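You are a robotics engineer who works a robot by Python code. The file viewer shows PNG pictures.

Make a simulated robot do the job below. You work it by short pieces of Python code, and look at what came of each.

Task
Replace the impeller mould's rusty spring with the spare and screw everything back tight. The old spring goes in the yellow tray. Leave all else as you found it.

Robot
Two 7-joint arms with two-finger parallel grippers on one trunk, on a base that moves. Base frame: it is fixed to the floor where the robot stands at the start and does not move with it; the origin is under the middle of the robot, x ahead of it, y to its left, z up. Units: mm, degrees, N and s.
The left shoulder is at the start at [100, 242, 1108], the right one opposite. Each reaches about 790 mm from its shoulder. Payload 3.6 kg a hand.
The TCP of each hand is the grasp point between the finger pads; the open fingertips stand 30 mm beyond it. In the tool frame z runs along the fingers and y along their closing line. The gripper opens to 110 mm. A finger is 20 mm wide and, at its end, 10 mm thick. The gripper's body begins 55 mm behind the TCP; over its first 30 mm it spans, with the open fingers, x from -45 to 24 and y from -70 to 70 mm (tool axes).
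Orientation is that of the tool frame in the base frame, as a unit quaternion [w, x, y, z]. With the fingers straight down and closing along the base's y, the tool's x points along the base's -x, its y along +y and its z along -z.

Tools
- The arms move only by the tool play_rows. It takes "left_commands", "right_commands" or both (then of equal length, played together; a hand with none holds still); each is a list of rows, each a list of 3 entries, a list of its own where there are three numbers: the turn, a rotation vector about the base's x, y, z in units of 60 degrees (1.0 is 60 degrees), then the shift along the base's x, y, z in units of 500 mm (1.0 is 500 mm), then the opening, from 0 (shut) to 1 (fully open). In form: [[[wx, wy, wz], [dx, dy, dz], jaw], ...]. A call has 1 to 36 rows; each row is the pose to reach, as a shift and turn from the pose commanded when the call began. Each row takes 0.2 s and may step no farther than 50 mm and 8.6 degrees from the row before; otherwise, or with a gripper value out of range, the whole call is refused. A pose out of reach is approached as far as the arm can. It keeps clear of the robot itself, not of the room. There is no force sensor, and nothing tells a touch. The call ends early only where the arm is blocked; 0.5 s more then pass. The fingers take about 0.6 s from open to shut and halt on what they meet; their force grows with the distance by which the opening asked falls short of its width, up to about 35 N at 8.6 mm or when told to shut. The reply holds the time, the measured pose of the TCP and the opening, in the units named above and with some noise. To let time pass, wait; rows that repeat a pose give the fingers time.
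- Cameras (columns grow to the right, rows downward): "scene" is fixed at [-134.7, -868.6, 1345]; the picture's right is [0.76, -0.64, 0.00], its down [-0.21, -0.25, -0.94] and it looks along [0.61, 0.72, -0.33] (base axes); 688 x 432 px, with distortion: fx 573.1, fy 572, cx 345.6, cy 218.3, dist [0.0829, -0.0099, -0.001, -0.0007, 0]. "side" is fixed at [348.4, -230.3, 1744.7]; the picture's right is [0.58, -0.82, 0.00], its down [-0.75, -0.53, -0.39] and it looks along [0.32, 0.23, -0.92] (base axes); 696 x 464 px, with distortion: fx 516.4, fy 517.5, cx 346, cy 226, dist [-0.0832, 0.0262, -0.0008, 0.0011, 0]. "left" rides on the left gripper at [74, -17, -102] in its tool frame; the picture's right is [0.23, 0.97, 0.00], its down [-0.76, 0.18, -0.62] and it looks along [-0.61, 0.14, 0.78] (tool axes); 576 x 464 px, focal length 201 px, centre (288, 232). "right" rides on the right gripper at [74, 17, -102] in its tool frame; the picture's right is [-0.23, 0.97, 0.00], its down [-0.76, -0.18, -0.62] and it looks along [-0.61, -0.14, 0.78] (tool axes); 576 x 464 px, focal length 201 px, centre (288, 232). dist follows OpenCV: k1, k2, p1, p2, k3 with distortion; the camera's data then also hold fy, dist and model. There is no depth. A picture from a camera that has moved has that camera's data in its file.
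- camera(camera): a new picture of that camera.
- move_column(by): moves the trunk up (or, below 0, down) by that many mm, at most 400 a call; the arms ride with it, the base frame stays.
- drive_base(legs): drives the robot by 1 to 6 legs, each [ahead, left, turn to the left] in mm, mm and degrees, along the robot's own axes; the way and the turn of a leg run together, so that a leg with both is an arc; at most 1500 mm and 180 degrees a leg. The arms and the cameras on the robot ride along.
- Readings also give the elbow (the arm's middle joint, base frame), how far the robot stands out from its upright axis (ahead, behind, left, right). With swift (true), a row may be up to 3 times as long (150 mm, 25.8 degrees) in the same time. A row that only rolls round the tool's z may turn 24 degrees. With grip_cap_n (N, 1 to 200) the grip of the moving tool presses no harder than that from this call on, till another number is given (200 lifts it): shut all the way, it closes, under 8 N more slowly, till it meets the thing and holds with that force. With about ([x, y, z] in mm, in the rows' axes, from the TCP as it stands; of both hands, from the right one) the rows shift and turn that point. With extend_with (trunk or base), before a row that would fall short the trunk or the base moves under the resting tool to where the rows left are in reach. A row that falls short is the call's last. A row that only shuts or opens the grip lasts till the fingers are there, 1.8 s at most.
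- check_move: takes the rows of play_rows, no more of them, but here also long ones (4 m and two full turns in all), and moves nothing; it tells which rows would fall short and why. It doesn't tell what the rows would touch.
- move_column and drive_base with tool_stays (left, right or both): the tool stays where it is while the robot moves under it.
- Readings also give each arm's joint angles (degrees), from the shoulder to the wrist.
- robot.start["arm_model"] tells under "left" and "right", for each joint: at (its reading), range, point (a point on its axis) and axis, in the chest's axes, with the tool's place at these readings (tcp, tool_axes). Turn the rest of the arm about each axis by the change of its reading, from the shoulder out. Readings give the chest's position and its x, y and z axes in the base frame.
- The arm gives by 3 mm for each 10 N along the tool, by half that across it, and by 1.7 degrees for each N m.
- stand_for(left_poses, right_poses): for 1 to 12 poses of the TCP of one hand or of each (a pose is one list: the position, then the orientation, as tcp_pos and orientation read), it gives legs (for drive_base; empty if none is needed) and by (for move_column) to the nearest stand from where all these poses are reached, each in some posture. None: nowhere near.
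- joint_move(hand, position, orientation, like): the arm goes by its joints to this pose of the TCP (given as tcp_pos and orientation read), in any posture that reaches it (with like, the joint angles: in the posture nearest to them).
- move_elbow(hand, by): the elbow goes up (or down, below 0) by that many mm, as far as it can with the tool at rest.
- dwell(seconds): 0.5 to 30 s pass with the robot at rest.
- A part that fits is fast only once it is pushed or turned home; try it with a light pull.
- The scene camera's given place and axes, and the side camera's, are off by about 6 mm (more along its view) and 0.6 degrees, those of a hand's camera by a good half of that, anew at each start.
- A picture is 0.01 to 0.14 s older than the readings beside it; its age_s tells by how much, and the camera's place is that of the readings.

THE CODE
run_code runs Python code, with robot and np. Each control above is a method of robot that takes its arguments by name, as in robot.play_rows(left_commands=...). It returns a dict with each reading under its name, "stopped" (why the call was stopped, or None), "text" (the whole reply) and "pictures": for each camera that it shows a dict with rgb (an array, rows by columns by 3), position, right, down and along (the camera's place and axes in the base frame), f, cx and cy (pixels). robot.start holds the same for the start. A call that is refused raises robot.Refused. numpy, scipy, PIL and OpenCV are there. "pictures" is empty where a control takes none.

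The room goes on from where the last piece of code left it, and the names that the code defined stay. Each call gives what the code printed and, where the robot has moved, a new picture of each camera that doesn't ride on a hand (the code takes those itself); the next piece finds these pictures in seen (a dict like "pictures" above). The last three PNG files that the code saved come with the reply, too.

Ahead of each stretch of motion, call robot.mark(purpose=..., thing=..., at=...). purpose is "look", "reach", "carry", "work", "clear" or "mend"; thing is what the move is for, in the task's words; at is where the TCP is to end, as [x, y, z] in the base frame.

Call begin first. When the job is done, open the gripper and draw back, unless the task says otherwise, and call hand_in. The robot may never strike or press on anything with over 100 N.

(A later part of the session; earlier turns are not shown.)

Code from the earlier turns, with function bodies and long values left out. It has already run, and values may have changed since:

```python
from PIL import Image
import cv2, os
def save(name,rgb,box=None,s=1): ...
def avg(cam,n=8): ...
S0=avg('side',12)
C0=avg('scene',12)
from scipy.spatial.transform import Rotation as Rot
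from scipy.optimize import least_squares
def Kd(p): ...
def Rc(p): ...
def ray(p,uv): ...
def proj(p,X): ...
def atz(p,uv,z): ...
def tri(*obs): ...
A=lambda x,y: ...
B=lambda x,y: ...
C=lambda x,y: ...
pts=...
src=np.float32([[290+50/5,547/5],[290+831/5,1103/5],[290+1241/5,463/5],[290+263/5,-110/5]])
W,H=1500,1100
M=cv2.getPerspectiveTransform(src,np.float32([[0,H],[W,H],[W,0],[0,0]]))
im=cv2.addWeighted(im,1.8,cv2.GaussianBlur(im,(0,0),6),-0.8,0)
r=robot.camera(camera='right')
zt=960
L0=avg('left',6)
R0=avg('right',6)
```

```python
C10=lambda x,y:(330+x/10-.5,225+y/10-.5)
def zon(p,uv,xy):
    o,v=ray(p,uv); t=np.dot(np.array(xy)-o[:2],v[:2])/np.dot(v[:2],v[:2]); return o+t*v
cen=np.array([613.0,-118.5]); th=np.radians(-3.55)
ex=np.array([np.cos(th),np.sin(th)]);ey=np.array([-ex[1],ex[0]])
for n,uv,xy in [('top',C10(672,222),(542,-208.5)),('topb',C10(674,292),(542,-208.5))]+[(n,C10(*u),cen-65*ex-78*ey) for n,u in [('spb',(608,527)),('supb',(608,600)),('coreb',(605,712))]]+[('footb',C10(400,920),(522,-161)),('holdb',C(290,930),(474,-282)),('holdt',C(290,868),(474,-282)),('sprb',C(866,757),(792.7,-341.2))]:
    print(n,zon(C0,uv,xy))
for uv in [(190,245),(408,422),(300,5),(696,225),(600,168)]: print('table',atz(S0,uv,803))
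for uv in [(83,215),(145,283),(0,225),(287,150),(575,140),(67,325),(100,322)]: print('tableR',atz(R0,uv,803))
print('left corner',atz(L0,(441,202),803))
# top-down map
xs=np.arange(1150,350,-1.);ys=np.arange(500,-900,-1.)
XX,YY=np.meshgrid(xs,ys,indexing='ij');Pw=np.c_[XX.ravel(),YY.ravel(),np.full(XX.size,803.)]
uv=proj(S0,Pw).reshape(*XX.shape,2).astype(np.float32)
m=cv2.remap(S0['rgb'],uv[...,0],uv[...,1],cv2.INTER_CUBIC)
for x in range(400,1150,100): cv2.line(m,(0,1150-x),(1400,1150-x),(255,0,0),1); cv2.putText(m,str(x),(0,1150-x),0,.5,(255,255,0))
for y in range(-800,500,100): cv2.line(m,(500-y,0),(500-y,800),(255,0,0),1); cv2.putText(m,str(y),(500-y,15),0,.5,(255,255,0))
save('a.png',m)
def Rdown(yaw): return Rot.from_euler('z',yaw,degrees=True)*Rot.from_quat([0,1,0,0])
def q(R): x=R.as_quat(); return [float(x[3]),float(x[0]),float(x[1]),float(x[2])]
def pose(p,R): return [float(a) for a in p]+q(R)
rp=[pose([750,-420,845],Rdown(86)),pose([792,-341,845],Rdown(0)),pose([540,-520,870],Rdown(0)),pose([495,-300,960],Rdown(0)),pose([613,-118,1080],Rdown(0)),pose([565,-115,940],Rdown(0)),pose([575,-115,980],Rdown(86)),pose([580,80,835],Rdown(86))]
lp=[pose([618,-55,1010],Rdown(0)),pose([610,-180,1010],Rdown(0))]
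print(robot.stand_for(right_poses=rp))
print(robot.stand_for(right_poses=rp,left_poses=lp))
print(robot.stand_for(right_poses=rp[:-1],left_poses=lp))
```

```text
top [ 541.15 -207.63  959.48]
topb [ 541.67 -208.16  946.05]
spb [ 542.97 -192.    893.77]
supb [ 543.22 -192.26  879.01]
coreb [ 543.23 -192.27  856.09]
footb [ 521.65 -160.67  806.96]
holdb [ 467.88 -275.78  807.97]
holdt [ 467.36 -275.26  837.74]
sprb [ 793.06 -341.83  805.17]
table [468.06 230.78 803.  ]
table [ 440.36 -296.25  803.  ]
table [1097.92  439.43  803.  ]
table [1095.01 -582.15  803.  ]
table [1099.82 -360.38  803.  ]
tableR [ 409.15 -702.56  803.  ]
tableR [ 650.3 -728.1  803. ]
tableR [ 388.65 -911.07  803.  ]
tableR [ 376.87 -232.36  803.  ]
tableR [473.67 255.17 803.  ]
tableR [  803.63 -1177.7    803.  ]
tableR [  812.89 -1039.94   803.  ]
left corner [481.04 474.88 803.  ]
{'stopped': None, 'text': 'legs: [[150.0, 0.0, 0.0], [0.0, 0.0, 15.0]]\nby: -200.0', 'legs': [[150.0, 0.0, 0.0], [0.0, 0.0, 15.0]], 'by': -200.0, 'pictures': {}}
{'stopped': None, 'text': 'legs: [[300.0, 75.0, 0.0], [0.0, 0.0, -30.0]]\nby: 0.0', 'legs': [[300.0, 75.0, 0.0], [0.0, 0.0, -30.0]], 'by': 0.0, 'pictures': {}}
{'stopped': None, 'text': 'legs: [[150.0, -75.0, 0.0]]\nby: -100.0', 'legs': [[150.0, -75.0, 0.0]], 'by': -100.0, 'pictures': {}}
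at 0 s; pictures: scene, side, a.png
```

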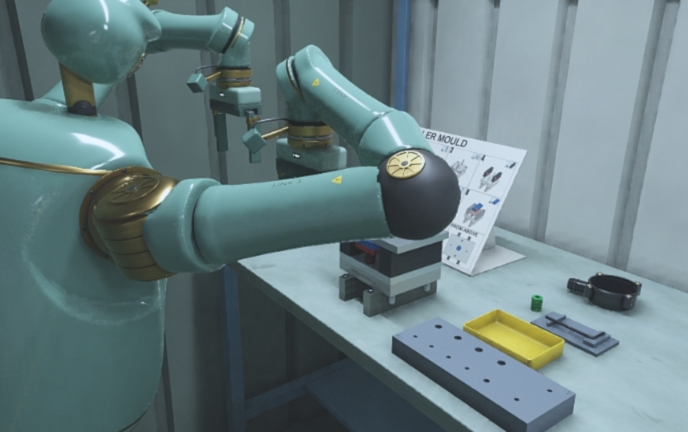

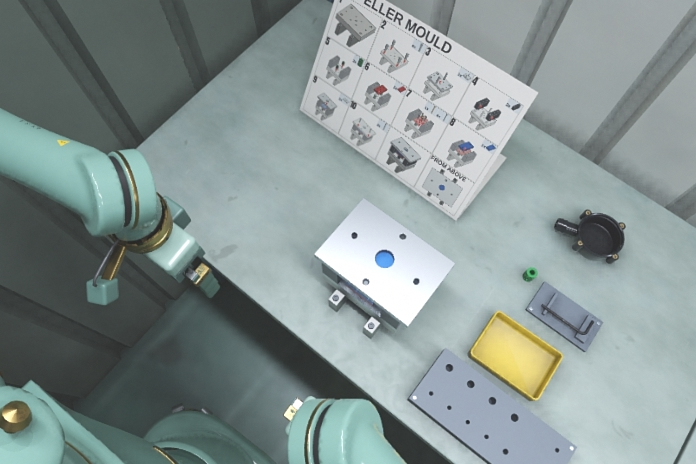

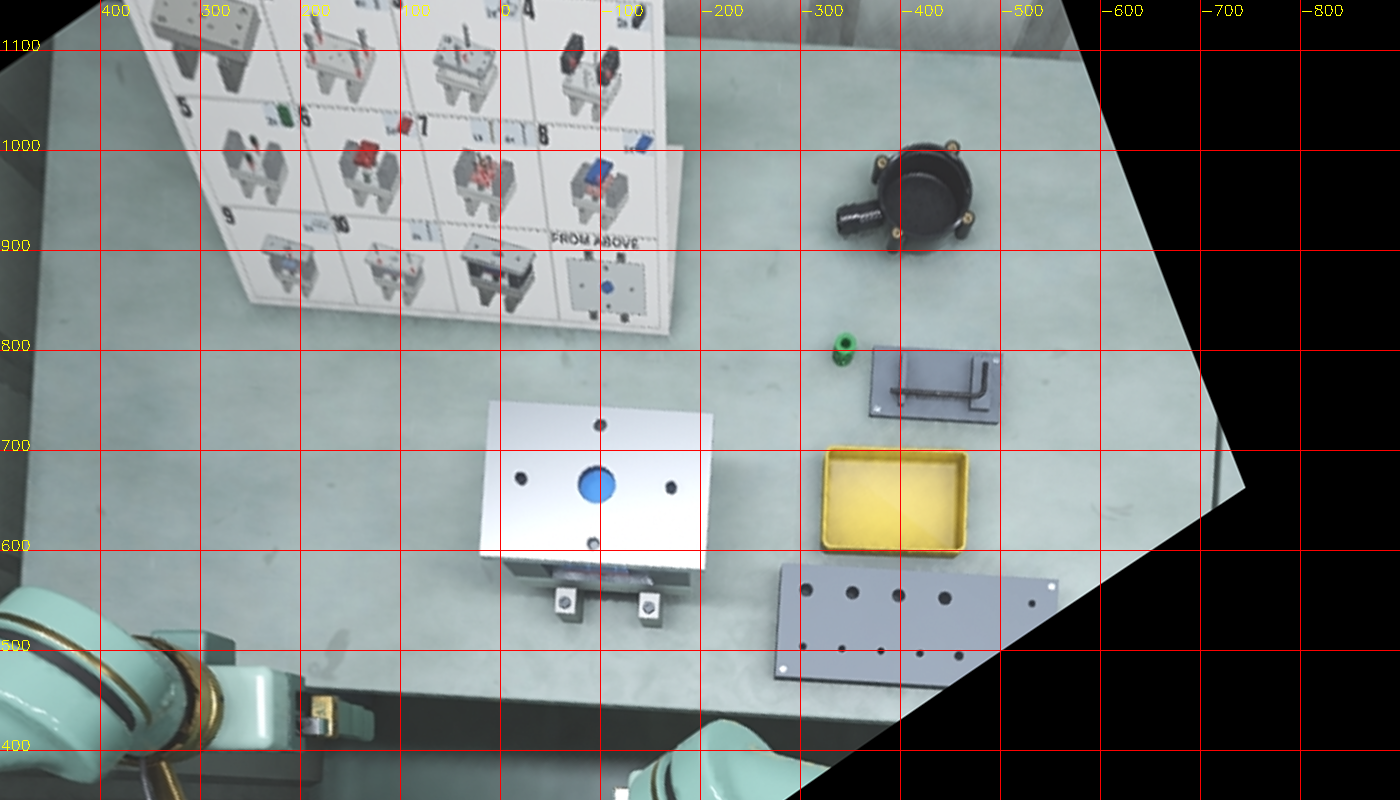

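```python
for z in (30,100,200):
    print(z,[atz(R0,u,z)[:2] for u in [(272,30),(296,39),(340,30),(385,12)]],[atz(L0,u,z)[:2] for u in [(236,6),(320,33),(341,22)]])
print('wheel',tri((R0,(296,39)),(L0,(236,6))),tri((R0,(385,12)),(L0,(320,33))))
print('shelf corner',tri((R0,(215,143)),(L0,(130,68))))
AM=robot.start['arm_model']
chest=[np.array(robot.start['chest position']),np.array(robot.start['chest axes']).T]
def fk(h,qd,ch=None):
    ch=ch or chest; m=AM[h]; R=np.eye(3); t=np.zeros(3); el=None
    for i in range(7):
        a=np.array(m['axis'][i]);a=a/np.linalg.norm(a);c=np.array(m['point'][i])
        if i==3: el=R@c+t
        Ri=Rot.from_rotvec(a*np.radians(qd[i]-m['at'][i])).as_matrix()
        t=t+R@(c-Ri@c);R=R@Ri
    p=R@np.array(m['tcp'])+t; Rt=R@np.array(m['tool_axes']).T
    return ch[0]+ch[1]@p, Rot.from_matrix(ch[1]@Rt), ch[0]+ch[1]@el
def ik(h,p,R,q0,ch=None):
    rg=np.array(AM[h]['range']);q0=np.clip(np.array(q0,float),rg[:,0]+.1,rg[:,1]-.1)
    def f(x):
        a,b,_=fk(h,x,ch); return np.r_[a-p,np.degrees((b*R.inv()).as_rotvec())*3,(x-q0)*0.01]
    s=least_squares(f,q0,bounds=(rg[:,0],rg[:,1])); return s.x,np.linalg.norm(s.fun[:6])
print(fk('left',AM['left']['at'])[0],fk('right',AM['right']['at'])[0])
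def ikpath(h,poses,q0,ch,n=6):
    p0,R0_,_=fk(h,q0,ch);qq=np.array(q0)
    for p,R in poses:
        w=(R*R0_.inv()).as_rotvec()
        for s in np.linspace(0,1,n+1)[1:]:
            qq,e=ik(h,p0+(np.array(p)-p0)*s,Rot.from_rotvec(w*s)*R0_,qq,ch)
        print(np.array(p),qq.round(0),round(e,1),fk(h,qq,ch)[2].round(0)); p0,R0_=np.array(p,float),R
    return qq
ch2=[chest[0]+[140,-150,0],chest[1]]
def Rxz(x,z):
    z=np.array(z,float);z/=np.linalg.norm(z);x=np.array(x,float);x=x-z*(x@z);x/=np.linalg.norm(x);return Rot.from_matrix(np.c_[x,np.cross(z,x),z])
for yaw,xx in ((86,-1),(-94,1)):
    print('yaw',yaw)
    ikpath('right',[([750,-420,845],Rdown(yaw)),([560,-160,1120],Rxz([xx,0,0],[0,1,0])),([610,-180,1000],Rdown(0)),([792,-341,845],Rdown(0)),([495,-300,870],Rdown(0)),([575,-115,980],Rdown(yaw)),([612,-610,830],Rdown(yaw))],AM['right']['at'],ch2)
ikpath('left',[([520,-120,1140],Rdown(0)),([610,-180,1005],Rdown(0)),([618,-55,1005],Rdown(0))],AM['left']['at'],ch2)
```

```text
30 [array([ 128.23, -238.82]), array([ 176.06, -149.8 ]), array([190.71,  28.57]), array([180.32, 202.25])] [array([ 174.33, -180.52]), array([171.77, 170.84]), array([121.27, 244.81])]
100 [array([ 137.01, -236.8 ]), array([ 181.91, -153.24]), array([195.66,  14.2 ]), array([185.91, 177.25])] [array([ 183.46, -165.84]), array([181.05, 164.83]), array([133.52, 234.44])]
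200 [array([ 149.54, -233.92]), array([ 190.26, -158.14]), array([202.73,  -6.31]), array([193.88, 141.54])] [array([ 196.5 , -144.88]), array([194.3 , 156.23]), array([151.02, 219.62])]
wheel (array([ 187.63, -155.85,  146.25]), [1.9, 1.9]) (array([188.55, 160.49, 147.75]), [1.2, 1.2])
shelf corner (array([ 487.58, -687.  ,  -47.88]), [0.2, 0.2])
[ 401.42   84.19 1117.72] [ 343.6  -223.5  1070.41]
yaw 86
[ 750 -420  845] [ 126.   34. -147.  104. -133.   41. -172.] 104.7 [ 494. -552. 1191.]
[ 560 -160 1120] [  57.   30.  -31.  126.  -95.   58. -128.] 0.0 [ 450. -533.  925.]
[ 610 -180 1000] [ 112.   18.  -86.   99. -119.  117. -138.] 0.0 [ 540. -459. 1159.]
[ 792 -341  845] [ 109.   17. -122.   55.  -91.   82. -172.] 0.8 [ 543. -461. 1124.]
[ 495 -300  870] [ 123.   38. -122.  137. -115.   77. -106.] 0.0 [ 490. -563. 1181.]
[ 575 -115  980] [ 143.    3. -119.  114.  -90.   58. -172.] 57.9 [ 485. -382. 1300.]
[ 612 -610  830] [ 118.   73. -147.  112. -164.   40. -172.] 149.5 [ 350. -684. 1112.]
yaw -94
[ 750 -420  845] [  88.   37.  -78.   73. -137.  108.  -87.] 0.0 [ 496. -558. 1045.]
[ 560 -160 1120] [  48.    9.  -14.  126. -117.   88.   44.] 0.0 [ 439. -432.  870.]
[ 610 -180 1000] [  97.   11.  -65.   87. -164.  164.  172.] 45.3 [ 549. -423. 1086.]
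[ 792 -341  845] [  82.   17.  -57.   54. -164.  121.  168.] 0.0 [ 529. -459. 1011.]
[ 495 -300  870] [  54.   40.  -42.  127. -164.  155.  172.] 70.2 [ 421. -576.  932.]
[ 575 -115  980] [ 107.  -23. -147.    2.  -92.  164.  172.] 224.8 [ 520. -255. 1104.]
[ 612 -610  830] [  90.   33.  -67.    2. -164.  148.  172.] 118.2 [ 510. -538. 1055.]
[ 520 -120 1140] [ 138.   19.  -87.  105.  164. -116.  127.] 3.8 [ 486.  166. 1285.]
[ 610 -180 1005] [ 117.    7.  -91.   89.  140. -110.  118.] 0.0 [ 542.  101. 1185.]
[ 618  -55 1005] [ 117.   29.  -91.  104.  140. -113.  112.] 0.0 [ 518.  216. 1176.]
at 0 s; pictures: none, as the robot has not moved
```

```python
robot.mark(purpose='reach',thing='hex key',at=[496,-374,1070])
r=robot.drive_base(legs=[[150,-150,0]])
print(r['text'])
last=r
L1=avg('left',4);R1=avg('right',4)
save('l.png',L1['rgb'],None,2);save('r.png',R1['rgb'],None,2)
```

```text
time: 2.8
left_tcp_pos: [555.3, -64.2, 1116.2]
left_orientation: [0.0, 0.001, 1.0, 0.0]
left_width: 110.1
left_joint angles: [143.4, 27.8, -98.3, 109.0, 162.2, -108.8, 113.4]
left_elbow: [475.5, 211.5, 1292.9]
right_tcp_pos: [495.8, -372.8, 1069.6]
right_orientation: [0.0, 0.001, 1.0, 0.0]
right_width: 110.2
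right_joint angles: [120.5, 57.9, -74.0, 133.8, -109.6, 132.5, -147.5]
right_elbow: [430.5, -639.5, 1173.3]
trunk travel left (down, up): [-225.0, 538.0]
robot x, y, heading: [153.9, -146.6, 0.0]
stands out: [461.0, 297.0, 423.0, 559.0]
chest position: [233.0, -148.0, 1113.1]
chest axes: [[0.9747, -0.0015, -0.2235], [0.0016, 1.0, 0.0003], [0.2235, -0.0006, 0.9747]]
at 3 s; pictures: scene, side, l.png, r.png
```

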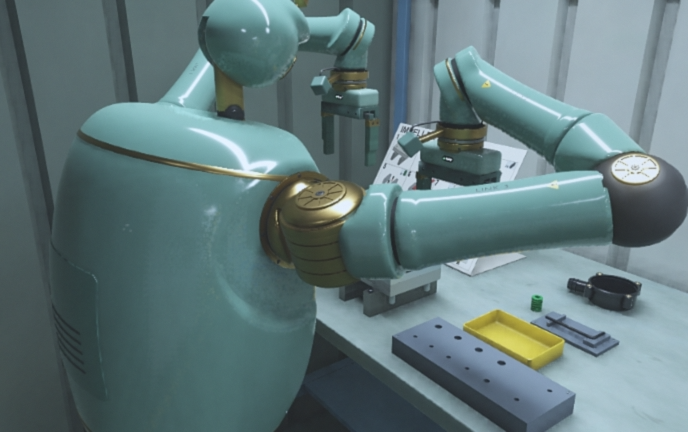

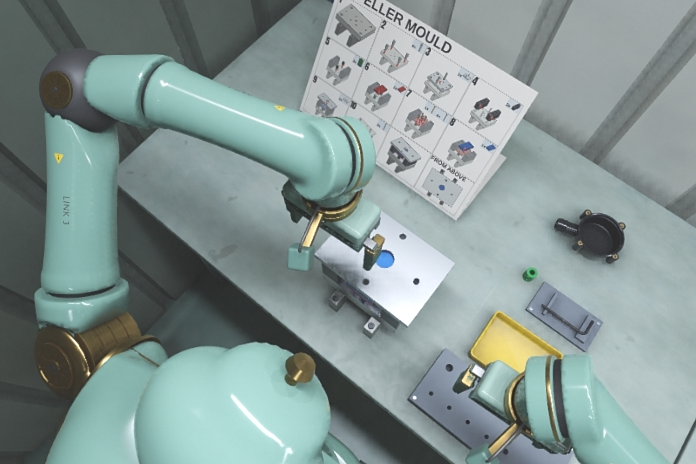

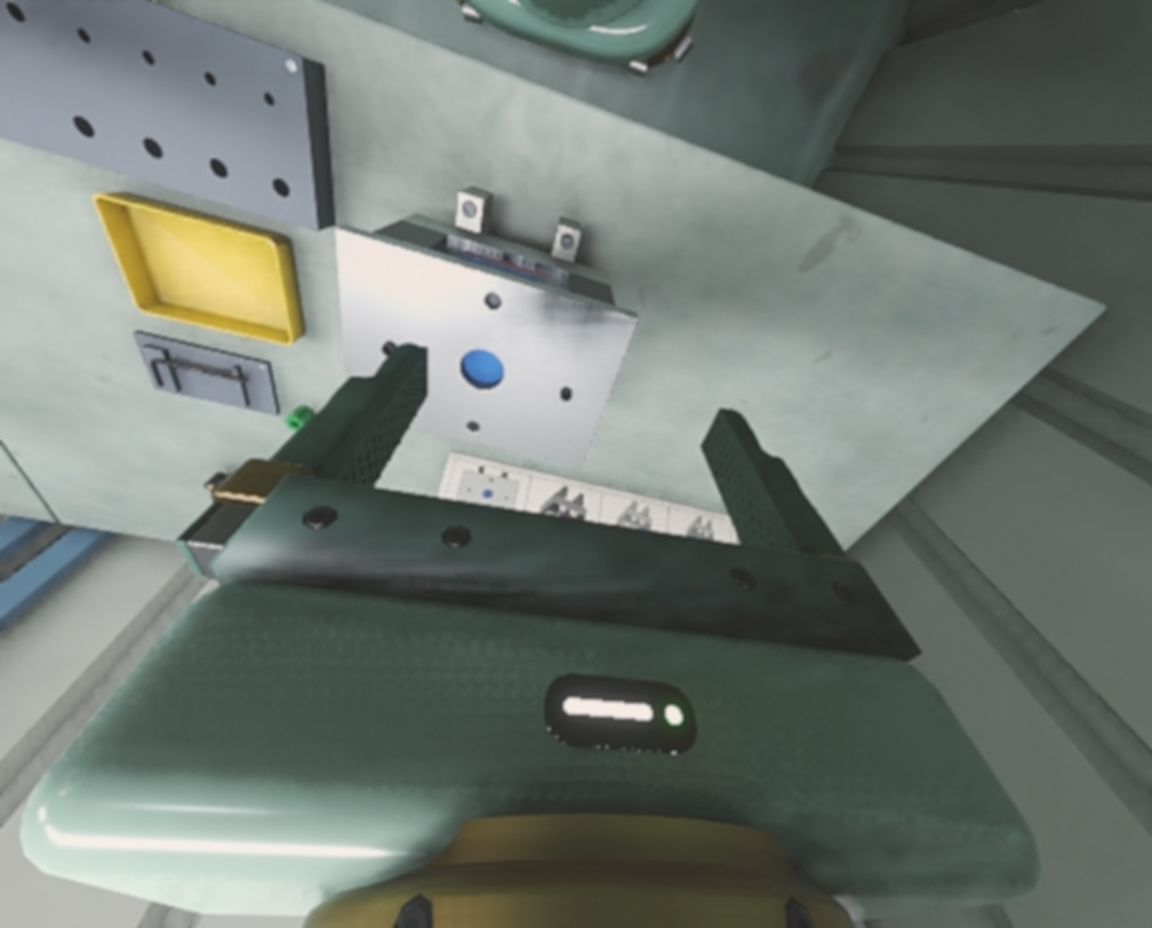

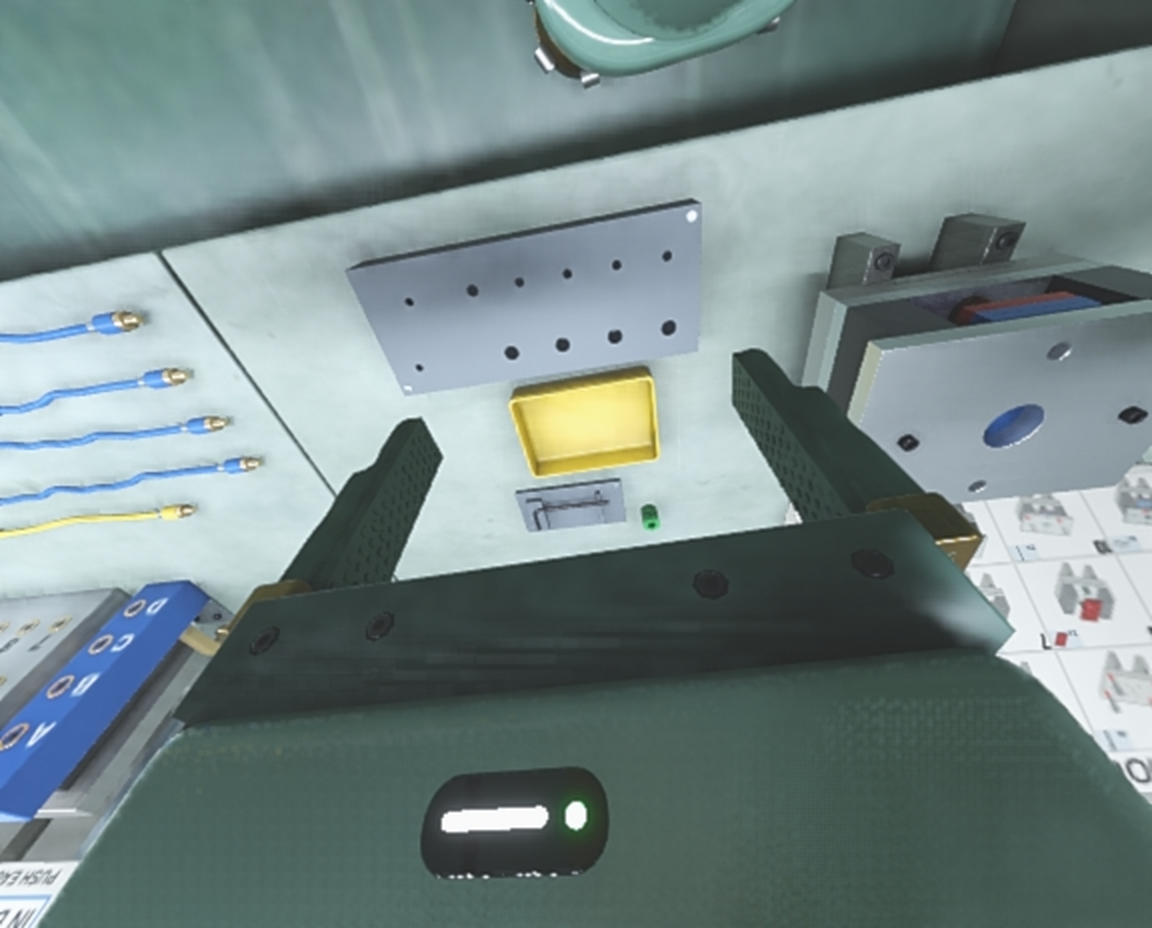

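```python
def Rq(qw): return Rot.from_quat([qw[1],qw[2],qw[3],qw[0]])
cmd={h:[np.array(last[h+'_tcp_pos'],float),Rot.from_euler('z',-0.1,degrees=True)*Rdown(0),110.] for h in ('left','right')}
print(Rq(last['left_orientation']).as_matrix(), cmd['left'][1].as_matrix())
chest=[np.array(last['chest position']),np.array(last['chest axes']).T]
LOG=[]
def mkposes(h,wps,v=40.,w=8.0,ease=True):
    """wps: list of (p,R,open[,v]) ; None keeps. straight legs, returns per-row poses"""
    p,R,o=cmd[h]; out=[]
    for wp in wps:
        p1=p if wp[0] is None else np.array(wp[0],float); R1=R if wp[1] is None else wp[1]; o1=o if wp[2] is None else wp[2]
        vv=wp[3] if len(wp)>3 else v
        rv=(R1*R.inv()).as_rotvec()
        n=max(1,int(np.ceil(max(np.linalg.norm(p1-p)/vv,np.degrees(np.linalg.norm(rv))/w)-1e-6)))
        for i in range(1,n+1):
            s=i/n; out.append((p+(p1-p)*s,Rot.from_rotvec(rv*s)*R,o+(o1-o)*s))
        p,R,o=p1,R1,o1
    return out
def torows(h,poses):
    p0,R0_,_=cmd[h];rows=[];prev=np.zeros(3)
    for p,R,o in poses:
        rv=(R*R0_.inv()).as_rotvec();a=np.linalg.norm(rv)
        if a>1e-6:
            alt=rv-rv/a*2*np.pi
            if np.linalg.norm(alt-prev)<np.linalg.norm(rv-prev): rv=alt
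        prev=rv
        rows.append([[float(x) for x in np.degrees(rv)/60],[float(x) for x in (p-p0)/500],float(np.clip(o/110,0,1))])
    return rows
def pack(pl):
    n=max(len(v) for v in pl.values())
    return {h:v+[v[-1]]*(n-len(v)) for h,v in pl.items()}
def check(**pl):
    pl=pack(pl)
    r=robot.check_move(**{h+'_commands':torows(h,v) for h,v in pl.items()}); return r['text']
def status(h):
    e=np.array(last[h+'_tcp_pos'])-cmd[h][0]; a=np.degrees((Rq(last[h+'_orientation'])*cmd[h][1].inv()).as_rotvec())
    return f"{h} cmd {cmd[h][0].round(1)} err {e.round(1)} ang {a.round(1)} w {last[h+'_width']} q {np.round(last[h+'_joint angles']).astype(int).tolist()} elb {np.round(last[h+'_elbow']).astype(int).tolist()}"
def play(opts={},quiet=False,**pl):
    global last
    pl=pack(pl);n=len(next(iter(pl.values())))
    for i in range(0,n,36):
        part={h:v[i:i+36] for h,v in pl.items()}
        r=robot.play_rows(**{h+'_commands':torows(h,v) for h,v in part.items()},**opts); last=r
        for h,v in part.items(): cmd[h]=list(v[-1])
        LOG.append(({h:list(cmd[h]) for h in cmd},{k:v for k,v in r.items() if k!='pictures'}))
        extra=[l for l in r['text'].split('\n') if not l.startswith(('time','left_','right_','trunk travel','robot x','stands out','chest'))]
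        if r['stopped'] or extra: print('STOP',r['stopped'],extra)
        if r['stopped']: 
            for h in pl: print(status(h))
            raise RuntimeError('stopped')
    if not quiet:
        for h in pl: print(status(h))
    return r
def go(h,*wps,opts={},quiet=False,**kw): return play(opts,quiet,**{h:mkposes(h,wps,**kw)})
SN={}
def snap(name,h,n=3):
    p=avg(h,n); p['hand']=h; p['cmd']=list(cmd[h]); p['tcp']=np.array(last[h+'_tcp_pos']); p['R']=Rq(last[h+'_orientation']); p['w']=last[h+'_width']; SN[name]=p; return p
for nm,h in (('L1','left'),('R1','right')): snap(nm,h,6)
for nm in ('L1','R1'):
    p=SN[nm]; print(p['R'].inv().apply(p['position']-p['tcp']), (p['R'].inv().as_matrix()@Rc(p).T).T)
def crop(p,c,r=25,s=10):
    x,y=int(round(c[0])),int(round(c[1])); im=Image.fromarray(p['rgb']).crop((x-r,y-r,x+r,y+r)).resize((2*r*s,2*r*s),Image.BICUBIC); return np.array(im)
save('a.png',np.hstack([crop(SN['R1'],(454,221),12,16),crop(SN['R1'],(564,207),12,16),crop(SN['L1'],(283,197),12,16),crop(SN['R1'],(530,175),12,16)]))
for lean in (0,25):
  Rp=Rot.from_euler('z',-3.5,degrees=True)*Rot.from_euler('x',-lean,degrees=True)*Rdown(-90)
  print(lean,Rp.as_matrix()[:,2],check(right=[(np.array([750,-415,845.]),Rp,30)]))
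```

```text
[[-1.  0.  0.]
 [ 0.  1.  0.]
 [ 0.  0. -1.]] [[-1.  0.  0.]
 [ 0.  1.  0.]
 [ 0.  0. -1.]]
[  73.56  -17.85 -103.  ] [[ 0.23  0.97 -0.  ]
 [-0.76  0.18 -0.62]
 [-0.61  0.14  0.78]]
[  74.04   17.65 -103.3 ] [[-0.23  0.97 -0.  ]
 [-0.76 -0.18 -0.62]
 [-0.61 -0.14  0.78]]
0 [ 0.  0. -1.] every row is in reach
25 [-0.03 -0.42 -0.91] every row is in reach
at 3 s; pictures: scene, side, a.png
```

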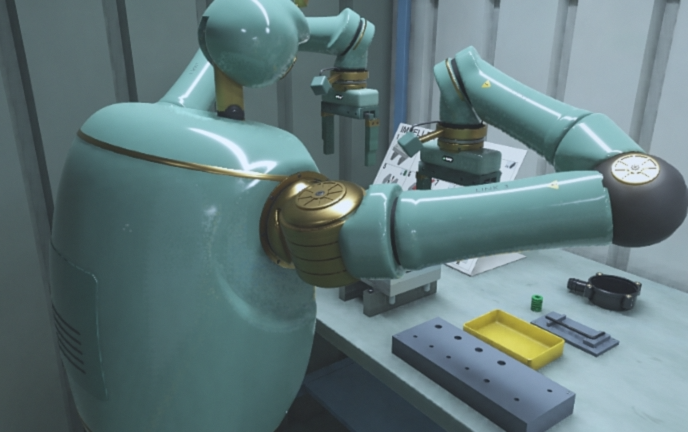

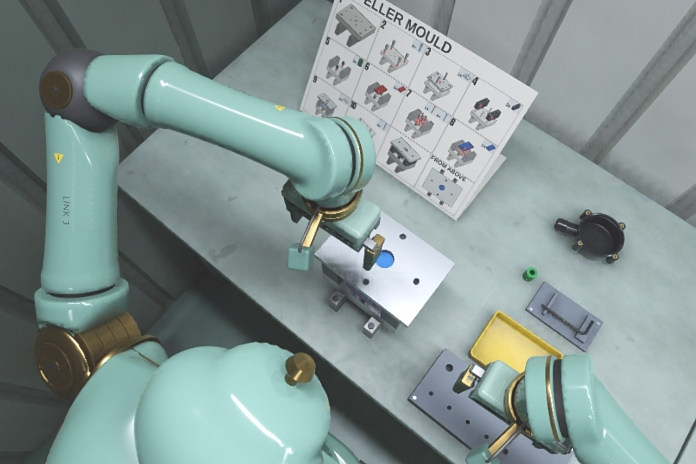

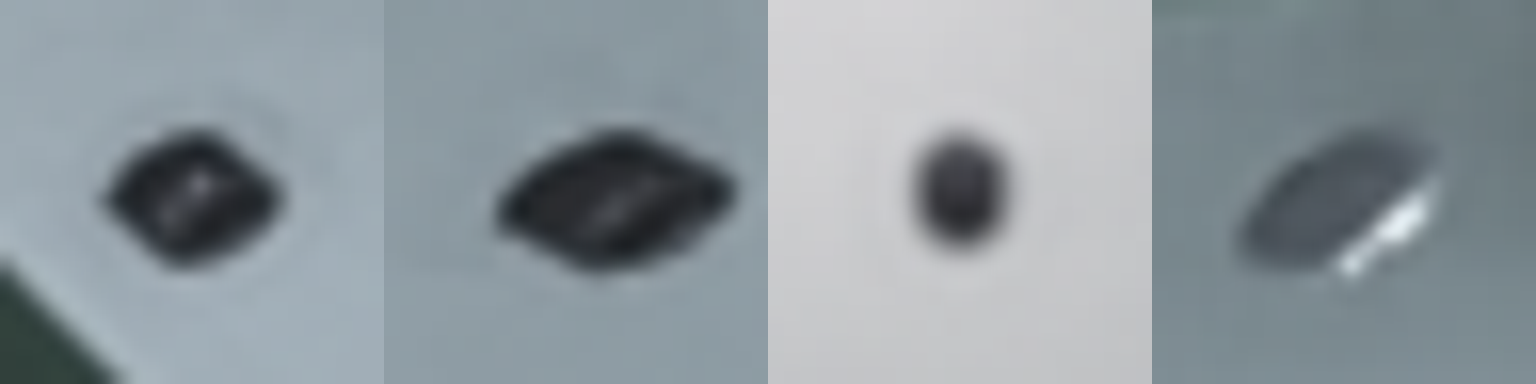

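```python
Z=np.array([0,0,1.])
def rz(a): return Rot.from_euler('z',a,degrees=True)
# key frame: origin bend, ex=long arm (bend->tip), ey=short arm, ez=ex x ey
K0=(np.array([745.5,-478,821.]),Rot.from_matrix(np.c_[rz(-3.5).apply([0,1,0]),rz(-3.5).apply([1,0,0]),[0,0,-1]]))
def rightgrip(lean,d=62,depth=7):
    Rp=rz(-3.5)*Rot.from_euler('x',-lean,degrees=True)*Rdown(-90)
    p=K0[0]+K0[1].apply([d,0,0])-Rp.apply([0,0,30-depth])
    return p,Rp
def keyH(B,yaw): # short arm down, long arm along rz(yaw)*x
    u=rz(yaw).apply([1,0,0]); return np.array(B,float),Rot.from_matrix(np.c_[u,-Z,np.cross(u,-Z)])
def via(K,K_,pR):
    T=K_[1]*K[1].inv(); return K_[0]+T.apply(pR[0]-K[0]),T*pR[1]
for lean in (0,15,25):
  for B,yaw in (([560,-130,1090],-60),([560,-170,1090],-30),([540,-170,1100],0)):
    g=rightgrip(lean); KH=keyH(B,yaw); pr,Rr=via(K0,KH,g)
    Rl=Rdown(yaw); pl=KH[0]-Rl.apply([6,0,20])
    t=check(right=[(g[0],g[1],30),(g[0]+[0,0,120],g[1],30),(pr,Rr,30),(pr,Rr,30)],left=[(pl+[0,30,70],Rl,30)]*3+[(pl,Rl,30)])
    print(lean,B,yaw,Rr.as_matrix()[:,2],t)
```

```text
0 [560, -130, 1090] -60 [0.87 0.5  0.  ] left hand would fall short: row 1, 2, 3, 4 (row 1: joint 5 at its end (1 is at the shoulder); short by 59.0 mm and 47.0 degrees; another posture of the arm reaches the last pose; with extend_with the robot looks for a place from which the rows are in reach)
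right hand would fall short: row 3, 4 (row 3: joint 4 at its end (1 is at the shoulder); short by 60.0 mm and 33.0 degrees; the last pose is in reach with the trunk moved by 100.0 mm; with extend_with the robot looks for a place from which the rows are in reach)
0 [560, -170, 1090] -30 [0.5  0.87 0.  ] left hand would fall short: row 1, 2, 3, 4 (row 1: joint 5 at its end (1 is at the shoulder); short by 78.0 mm and 23.0 degrees; another posture of the arm reaches the last pose; with extend_with the robot looks for a place from which the rows are in reach)
0 [540, -170, 1100] 0 [0. 1. 0.] left hand would fall short: row 1, 2, 3, 4 (row 1: joint 5 at its end (1 is at the shoulder); short by 87.0 mm and 1.0 degrees; another posture of the arm reaches the last pose; with extend_with the robot looks for a place from which the rows are in reach)
15 [560, -130, 1090] -60 [ 0.71  0.71 -0.  ] left hand would fall short: row 1, 2, 3, 4 (row 1: joint 5 at its end (1 is at the shoulder); short by 59.0 mm and 47.0 degrees; another posture of the arm reaches the last pose; with extend_with the robot looks for a place from which the rows are in reach)
right hand would fall short: row 3, 4 (row 3: joint 4 at its end (1 is at the shoulder); short by 32.0 mm and 19.0 degrees; the last pose is in reach with the trunk moved by 100.0 mm; with extend_with the robot looks for a place from which the rows are in reach)
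15 [560, -170, 1090] -30 [0.26 0.97 0.  ] left hand would fall short: row 1, 2, 3, 4 (row 1: joint 5 at its end (1 is at the shoulder); short by 78.0 mm and 23.0 degrees; another posture of the arm reaches the last pose; with extend_with the robot looks for a place from which the rows are in reach)
15 [540, -170, 1100] 0 [-0.26  0.97  0.  ] left hand would fall short: row 1, 2, 3, 4 (row 1: joint 5 at its end (1 is at the shoulder); short by 87.0 mm and 1.0 degrees; another posture of the arm reaches the last pose; with extend_with the robot looks for a place from which the rows are in reach)
25 [560, -130, 1090] -60 [ 0.57  0.82 -0.  ] left hand would fall short: row 1, 2, 3, 4 (row 1: joint 5 at its end (1 is at the shoulder); short by 60.0 mm and 47.0 degrees; another posture of the arm reaches the last pose; with extend_with the robot looks for a place from which the rows are in reach)
right hand would fall short: row 3, 4 (row 3: joint 4 at its end (1 is at the shoulder); short by 13.0 mm and 7.0 degrees; the last pose is in reach with the trunk moved by 50.0 mm; with extend_with the robot looks for a place from which the rows are in reach)
25 [560, -170, 1090] -30 [ 0.09  1.   -0.  ] left hand would fall short: row 1, 2, 3, 4 (row 1: joint 5 at its end (1 is at the shoulder); short by 77.0 mm and 23.0 degrees; another posture of the arm reaches the last pose; with extend_with the robot looks for a place from which the rows are in reach)
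25 [540, -170, 1100] 0 [-0.42  0.91 -0.  ] left hand would fall short: row 1, 2, 3, 4 (row 1: joint 5 at its end (1 is at the shoulder); short by 88.0 mm and 0.0 degrees; another posture of the arm reaches the last pose; with extend_with the robot looks for a place from which the rows are in reach)
at 3 s; pictures: scene, side
```

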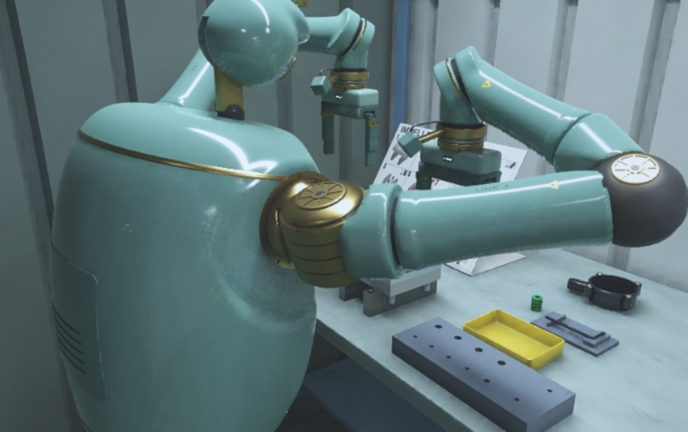

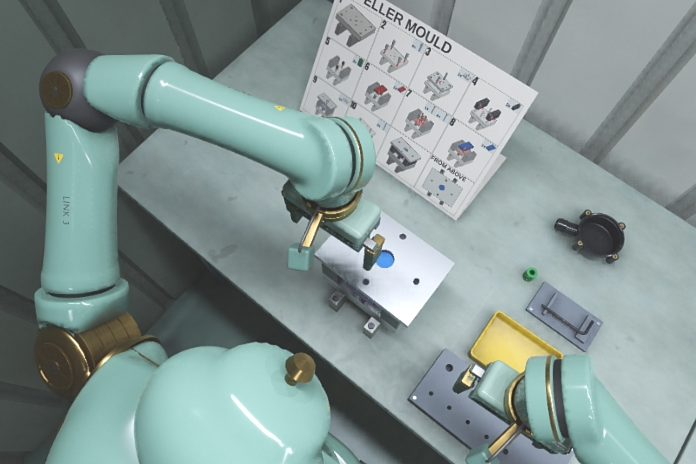

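```python
for lean in (0,15):
  for B,yaw in (([600,-200,1040],-40),([580,-200,1040],-20),([620,-210,1030],-30),([600,-150,1050],-20)):
    g=rightgrip(lean); KH=keyH(B,yaw); pr,Rr=via(K0,KH,g)
    Rl=Rdown(yaw); pl=KH[0]-Rl.apply([6,0,20])
    t=check(right=[(g[0],g[1],30),(g[0]+[0,0,120],g[1],30),(pr,Rr,30),(pr,Rr,30)],left=[(pl+[0,60,25],Rl,30)]*3+[(pl,Rl,30)])
    print(lean,B,yaw,Rr.as_matrix()[:,2],t)
for S in ([610,-180],[618,-55]):
    print(check(left=[(np.array(S+[1012.]),Rdown(y),0) for y in [0,-60,-120,-180,-240,-270,-240,-180,-120,-60,0,30,45,60]]))
```

```text
0 [600, -200, 1040] -40 [0.64 0.77 0.  ] every row is in reach
0 [580, -200, 1040] -20 [0.34 0.94 0.  ] every row is in reach
0 [620, -210, 1030] -30 [0.5  0.87 0.  ] every row is in reach
0 [600, -150, 1050] -20 [0.34 0.94 0.  ] every row is in reach
15 [600, -200, 1040] -40 [ 0.42  0.91 -0.  ] every row is in reach
15 [580, -200, 1040] -20 [ 0.09  1.   -0.  ] every row is in reach
15 [620, -210, 1030] -30 [0.26 0.97 0.  ] every row is in reach
15 [600, -150, 1050] -20 [ 0.09  1.   -0.  ] every row is in reach
every row is in reach
every row is in reach
at 3 s; pictures: scene, side
```

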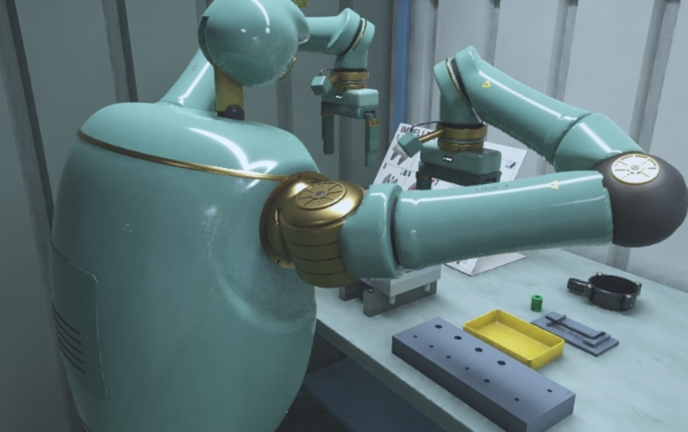

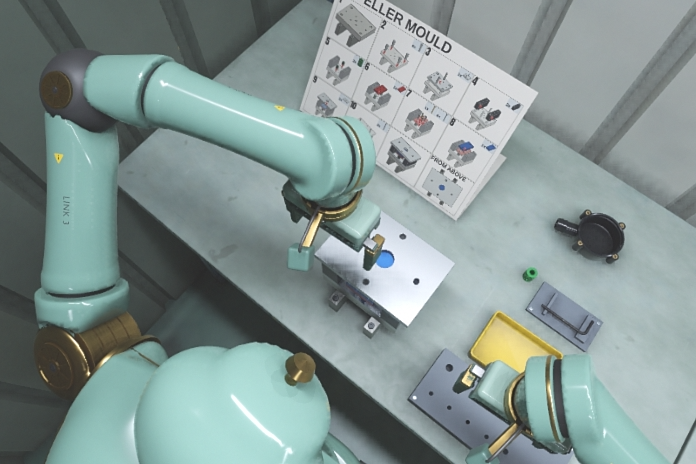

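```python
gp,gR=rightgrip(10)
robot.mark(purpose='reach',thing='hex key',at=[float(x) for x in gp])
go('right',(gp+[0,10,85],gR,40))
p=snap('R2','right',6)
save('r.png',p['rgb'],None,2)
```

```text
STOP None ["right joints allow a turn about the tool's z of: [270.0, -90.0]"]
right cmd [ 749.5 -402.1  928.7] err [0.4 0.7 1. ] ang [ 0.  -0.1  0. ] w 39.9 q [101, 35, -85, 79, -144, 126, -88] elb [522, -546, 1098]
at 6 s; pictures: scene, side, r.png
```

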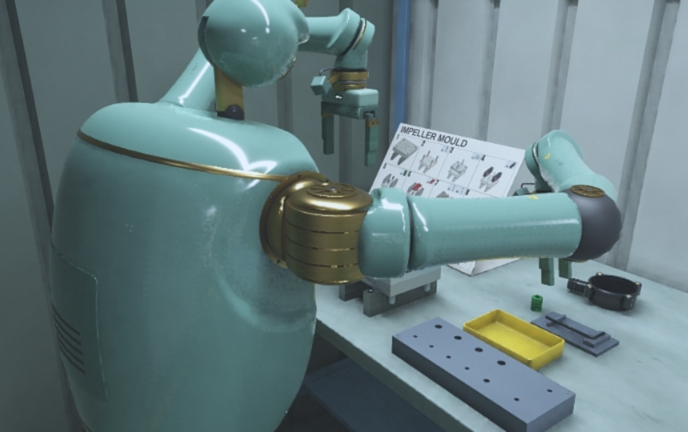

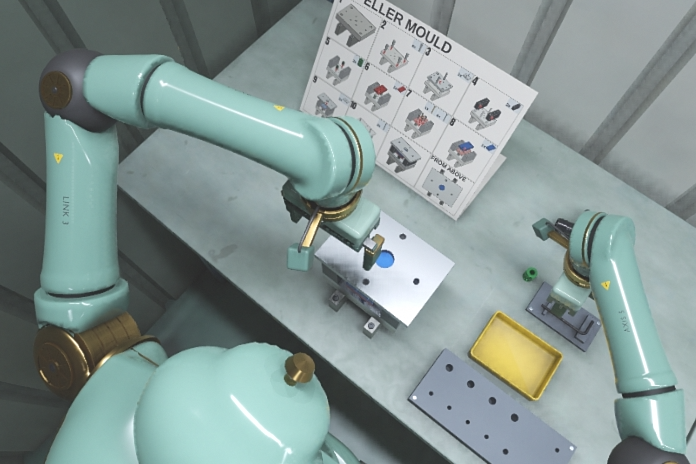

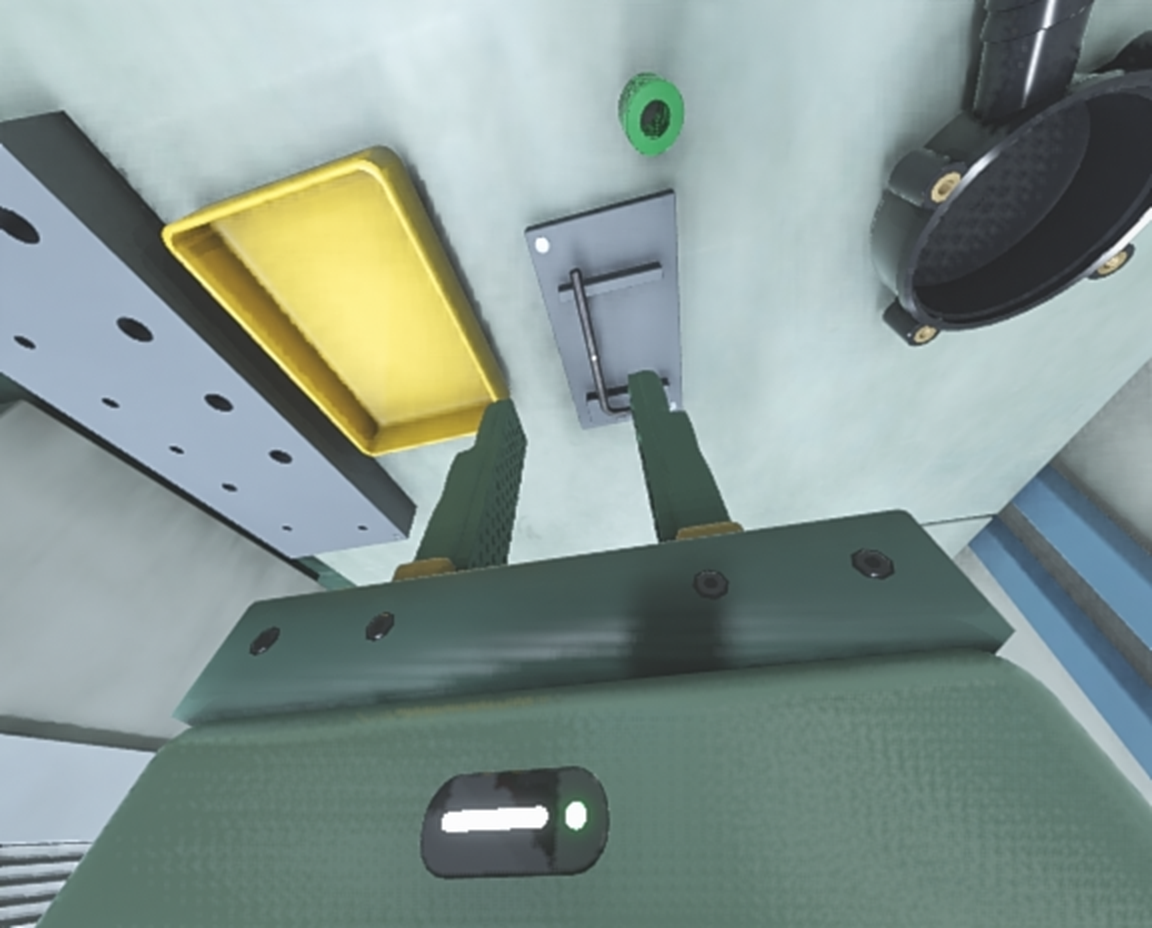

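```python
def blob(p,uv,r=5,pol=-1,ch=None):
    im=p['rgb'].astype(float); g=im.mean(2) if ch is None else im@np.array(ch,float)
    c=np.array(uv,float)
    for it in range(3):
        x0,y0=int(round(c[0])),int(round(c[1])); R_=int(np.ceil(r))+1
        ys,xs=np.mgrid[y0-R_:y0+R_+1,x0-R_:x0+R_+1]
        if xs.min()<0 or ys.min()<0 or xs.max()>=g.shape[1] or ys.max()>=g.shape[0]: return None
        d=np.hypot(xs-c[0],ys-c[1]); v=g[ys,xs]*pol
        bg=np.median(v[(d>r-1)&(d<=r+1)]); pk=v[d<=r].max()
        w=np.clip(((v-bg)/(pk-bg+1e-6)-0.25)/0.4,0,1)*(d<=r)
        if w.sum()<1e-3: return None
        c=np.array([(w*xs).sum(),(w*ys).sum()])/w.sum()
    return c
for nm,p,h in (('L0',L0,'left'),('R0',R0,'right')):
    p['hand']=h;p['tcp']=np.array(robot.start[h+'_tcp_pos']);p['R']=Rq(robot.start[h+'_orientation']);p['cmd']=None;p['w']=110;SN[nm]=p
SN['S0']=S0;SN['C0']=C0
LM={k:tri((S0,a),(C0,b))[0] for k,(a,b) in pts.items() if k in('big1','big2','big3','big4','s1','s2','s3','s4','m','scr','spring','brass1','brass2','brass3','brass4','foot1','foot2')}
LM['scr2']=atz(C0,C(787,1117),837.5);LM['dot1']=atz(S0,B(66,934),838);LM['dot2']=atz(S0,B(773,1161),838);LM['dot3']=atz(S0,B(589,535),811);LM['dot4']=atz(S0,B(893,599),811)
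LM['rodF']=np.array([563.9,-115.5,960]);LM['rodB']=np.array([662.5,-121.6,960]);LM['ctr']=np.array([613.1,-118.6,960]);LM['scrL']=atz(S0,A(416,388),963);LM['scrR']=atz(S0,A(849,710),963)
rad={'big':6,'s':3.5,'m':4.5,'scr':3.5,'scr2':3.5,'dot':3.5,'rod':5.2,'ctr':15.5,'spring':5,'brass':4,'foot':5,'scrL':6,'scrR':6}
def lr(k): return rad.get(k,rad.get(k[:-1]))
def overlay(p,P,s=2,box=None,name='a.png',labels=None):
    im=Image.fromarray(p['rgb']);box=box or (0,0,im.width,im.height)
    im=np.array(im.crop(box).resize((int((box[2]-box[0])*s),int((box[3]-box[1])*s)),Image.BICUBIC))
    for i,u in enumerate(P):
        if u is None or not np.all(np.abs(u)<5000): continue
        x,y=(u[0]+.5-box[0])*s-.5,(u[1]+.5-box[1])*s-.5
        cv2.circle(im,(int(round(x*8)),int(round(y*8))),12,(255,0,0),-1,cv2.LINE_AA,3)
        if labels: cv2.putText(im,labels[i],(int(x)+5,int(y)-5),0,.4,(255,0,0))
    if name: Image.fromarray(im).save(name)
    return im
use={'S0':[k for k in LM if k not in('scr2',)],
'C0':['big1','big2','big3','big4','s1','s2','s3','s4','m','scr','scr2'],
'R1':['big1','big2','big3','big4','s1','s2','s3','s4','m','scr','scr2','dot1','dot2','scrL','scrR'],
'L1':['big1','big2','big3','big4','s1','s2','s3','s4','m','dot1','scrL','rodF','rodB'],
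'R2':['big2','big3','big4','s3','s4','m','scr','scr2','dot3','spring','brass4','brass3'],
'R0':['big1','big2','big3','s1','s2','s3'],'L0':['big1','big2','big3','s1','s2','s3']}
use['S0']=[k for k in use['S0'] if k not in('ctr','foot1','foot2','brass1','brass2')]
OB={}
for v,ks in use.items():
    p=SN[v]
    for k in ks:
        u=proj(p,LM[k])[0]; dz=(LM[k]-p['position'])@p['along']; rp=lr(k)*p['f']/dz
        pol=1 if k.startswith(('dot','brass')) else -1
        c=blob(p,u,rp*1.3+4,pol); c=None if c is None else blob(p,c,rp*1.25+2,pol)
        if c is not None: OB[v,k]=c
    print(v,{k:(OB[v,k]-proj(p,LM[k])[0]).round(1).tolist() for k in ks if (v,k) in OB})
overlay(SN['R2'],[OB[k] for k in OB if k[0]=='R2'],2,(0,0,576,300),'a.png')
overlay(SN['R2'],[],8,(235,85,375,235),'b.png')
```

```text
Traceback (most recent call last):
  File "code12", line 19, in <module>
    LM['scr2']=atz(C0,C(787,1117),837.5);LM['dot1']=atz(S0,B(66,934),838);LM['dot2']=atz(S0,B(773,1161),838);LM['dot3']=atz(S0,B(589,535),811);LM['dot4']=atz(S0,B(893,599),811)
                                                           ~^^^^^^^^
TypeError: 'list' object is not callable
at 6 s; pictures: none, as the robot has not moved
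```

```python
B=lambda x,y:(400+x/4.5-.5,190+y/4.5-.5)
LM['scr2']=atz(C0,C(787,1117),837.5);LM['dot1']=atz(S0,B(66,934),838);LM['dot2']=atz(S0,B(773,1161),838);LM['dot3']=atz(S0,B(589,535),811);LM['dot4']=atz(S0,B(893,599),811)
LM['rodF']=np.array([563.9,-115.5,960]);LM['rodB']=np.array([662.5,-121.6,960]);LM['ctr']=np.array([613.1,-118.6,960]);LM['scrL']=atz(S0,A(416,388),963);LM['scrR']=atz(S0,A(849,710),963)
rad={'big':6,'s':3.5,'m':4.5,'scr':3.5,'scr2':3.5,'dot':3.5,'rod':5.2,'ctr':15.5,'spring':5,'brass':4,'foot':5,'scrL':6,'scrR':6}
def lr(k): return rad.get(k,rad.get(k[:-1]))
def overlay(p,P,s=2,box=None,name='a.png',labels=None):
    im=Image.fromarray(p['rgb']);box=box or (0,0,im.width,im.height)
    im=np.array(im.crop(box).resize((int((box[2]-box[0])*s),int((box[3]-box[1])*s)),Image.BICUBIC))
    for i,u in enumerate(P):
        if u is None or not np.all(np.abs(u)<5000): continue
        x,y=(u[0]+.5-box[0])*s-.5,(u[1]+.5-box[1])*s-.5
        cv2.circle(im,(int(round(x*8)),int(round(y*8))),12,(255,0,0),-1,cv2.LINE_AA,3)
        if labels: cv2.putText(im,labels[i],(int(x)+5,int(y)-5),0,.4,(255,0,0))
    if name: Image.fromarray(im).save(name)
    return im
use={'S0':[k for k in LM if k not in('scr2',)],
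'C0':['big1','big2','big3','big4','s1','s2','s3','s4','m','scr','scr2'],
'R1':['big1','big2','big3','big4','s1','s2','s3','s4','m','scr','scr2','dot1','dot2','scrL','scrR'],
'L1':['big1','big2','big3','big4','s1','s2','s3','s4','m','dot1','scrL','rodF','rodB'],
'R2':['big2','big3','big4','s3','s4','m','scr','scr2','dot3','spring','brass4','brass3'],
'R0':['big1','big2','big3','s1','s2','s3'],'L0':['big1','big2','big3','s1','s2','s3']}
use['S0']=[k for k in use['S0'] if k not in('ctr','foot1','foot2','brass1','brass2')]
OB={}
for v,ks in use.items():
    p=SN[v]
    for k in ks:
        u=proj(p,LM[k])[0]; dz=(LM[k]-p['position'])@p['along']; rp=lr(k)*p['f']/dz
        pol=1 if k.startswith(('dot','brass')) else -1
        c=blob(p,u,rp*1.3+4,pol); c=None if c is None else blob(p,c,rp*1.25+2,pol)
        if c is not None: OB[v,k]=c
    print(v,{k:(OB[v,k]-proj(p,LM[k])[0]).round(1).tolist() for k in ks if (v,k) in OB})
overlay(SN['R2'],[OB[k] for k in OB if k[0]=='R2'],2,(0,0,576,300),'a.png')
overlay(SN['R2'],[],8,(235,85,375,235),'b.png')
```

```text
S0 {'big1': [0.4, -0.1], 'big2': [0.3, 0.2], 'big3': [0.3, 0.1], 'big4': [0.2, -0.1], 's1': [0.3, 0.1], 's2': [0.3, 0.2], 's3': [0.4, -0.0], 's4': [0.2, 0.2], 'm': [0.4, 0.1], 'scr': [0.3, 0.2], 'spring': [-4.9, 4.2], 'brass3': [13.1, 12.6], 'brass4': [0.3, 0.2], 'dot1': [0.1, 0.2], 'dot2': [0.1, 0.2], 'dot3': [0.1, 0.1], 'dot4': [0.4, 0.3], 'rodF': [0.1, -0.3], 'rodB': [-0.1, -0.0], 'scrL': [-0.0, 0.1], 'scrR': [-0.1, 0.1]}
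C0 {'big1': [-0.3, 0.2], 'big2': [-0.3, 0.1], 'big3': [-0.2, 0.4], 'big4': [-0.3, 0.3], 's1': [-0.3, 0.3], 's2': [-0.2, 0.1], 's3': [-0.2, 0.2], 's4': [-0.2, 0.2], 'm': [-0.1, -0.0], 'scr': [-0.2, 0.3], 'scr2': [-0.1, 0.2]}
R1 {'big1': [-2.8, 2.7], 'big2': [-3.0, 2.5], 'big3': [-3.1, 2.2], 'big4': [-3.1, 2.0], 's1': [-2.9, 2.8], 's2': [-3.1, 2.5], 's3': [-3.2, 2.3], 's4': [-3.3, 2.0], 'm': [-3.5, 1.9], 'scr': [-3.7, 1.6], 'scr2': [-3.5, 1.8], 'dot1': [-2.5, 2.5], 'dot2': [-3.6, 1.1], 'scrR': [-3.1, 4.1]}
L1 {'big1': [2.2, 6.0], 'big2': [3.1, 6.5], 'big3': [4.5, 7.4], 'big4': [6.1, 8.5], 's1': [2.6, 8.4], 's2': [3.5, 9.0], 's3': [4.7, 9.8], 'dot1': [2.1, 8.7], 'scrL': [-1.3, 1.1], 'rodF': [-0.4, 3.4], 'rodB': [0.4, 1.0]}
R2 {'big2': [5.7, 1.1], 'big3': [4.9, 0.9], 'big4': [3.6, 0.8], 's3': [4.5, 0.7], 's4': [3.8, 0.7], 'm': [2.9, 1.1], 'scr': [2.4, 1.4], 'scr2': [2.2, 0.8], 'dot3': [7.0, 3.3], 'spring': [9.8, 4.5], 'brass4': [10.2, 6.6], 'brass3': [5.9, 12.5]}
R0 {'big1': [-2.1, 1.5], 'big2': [-2.4, 1.6], 'big3': [-2.4, 1.3], 's1': [-2.1, 1.5], 's2': [-2.2, 1.5], 's3': [-2.4, 1.2]}
L0 {'big1': [5.0, 2.0], 'big2': [5.3, 2.2], 'big3': [6.3, 2.6], 's1': [5.8, 2.9], 's2': [6.2, 3.2]}
at 6 s; pictures: a.png, b.png
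```

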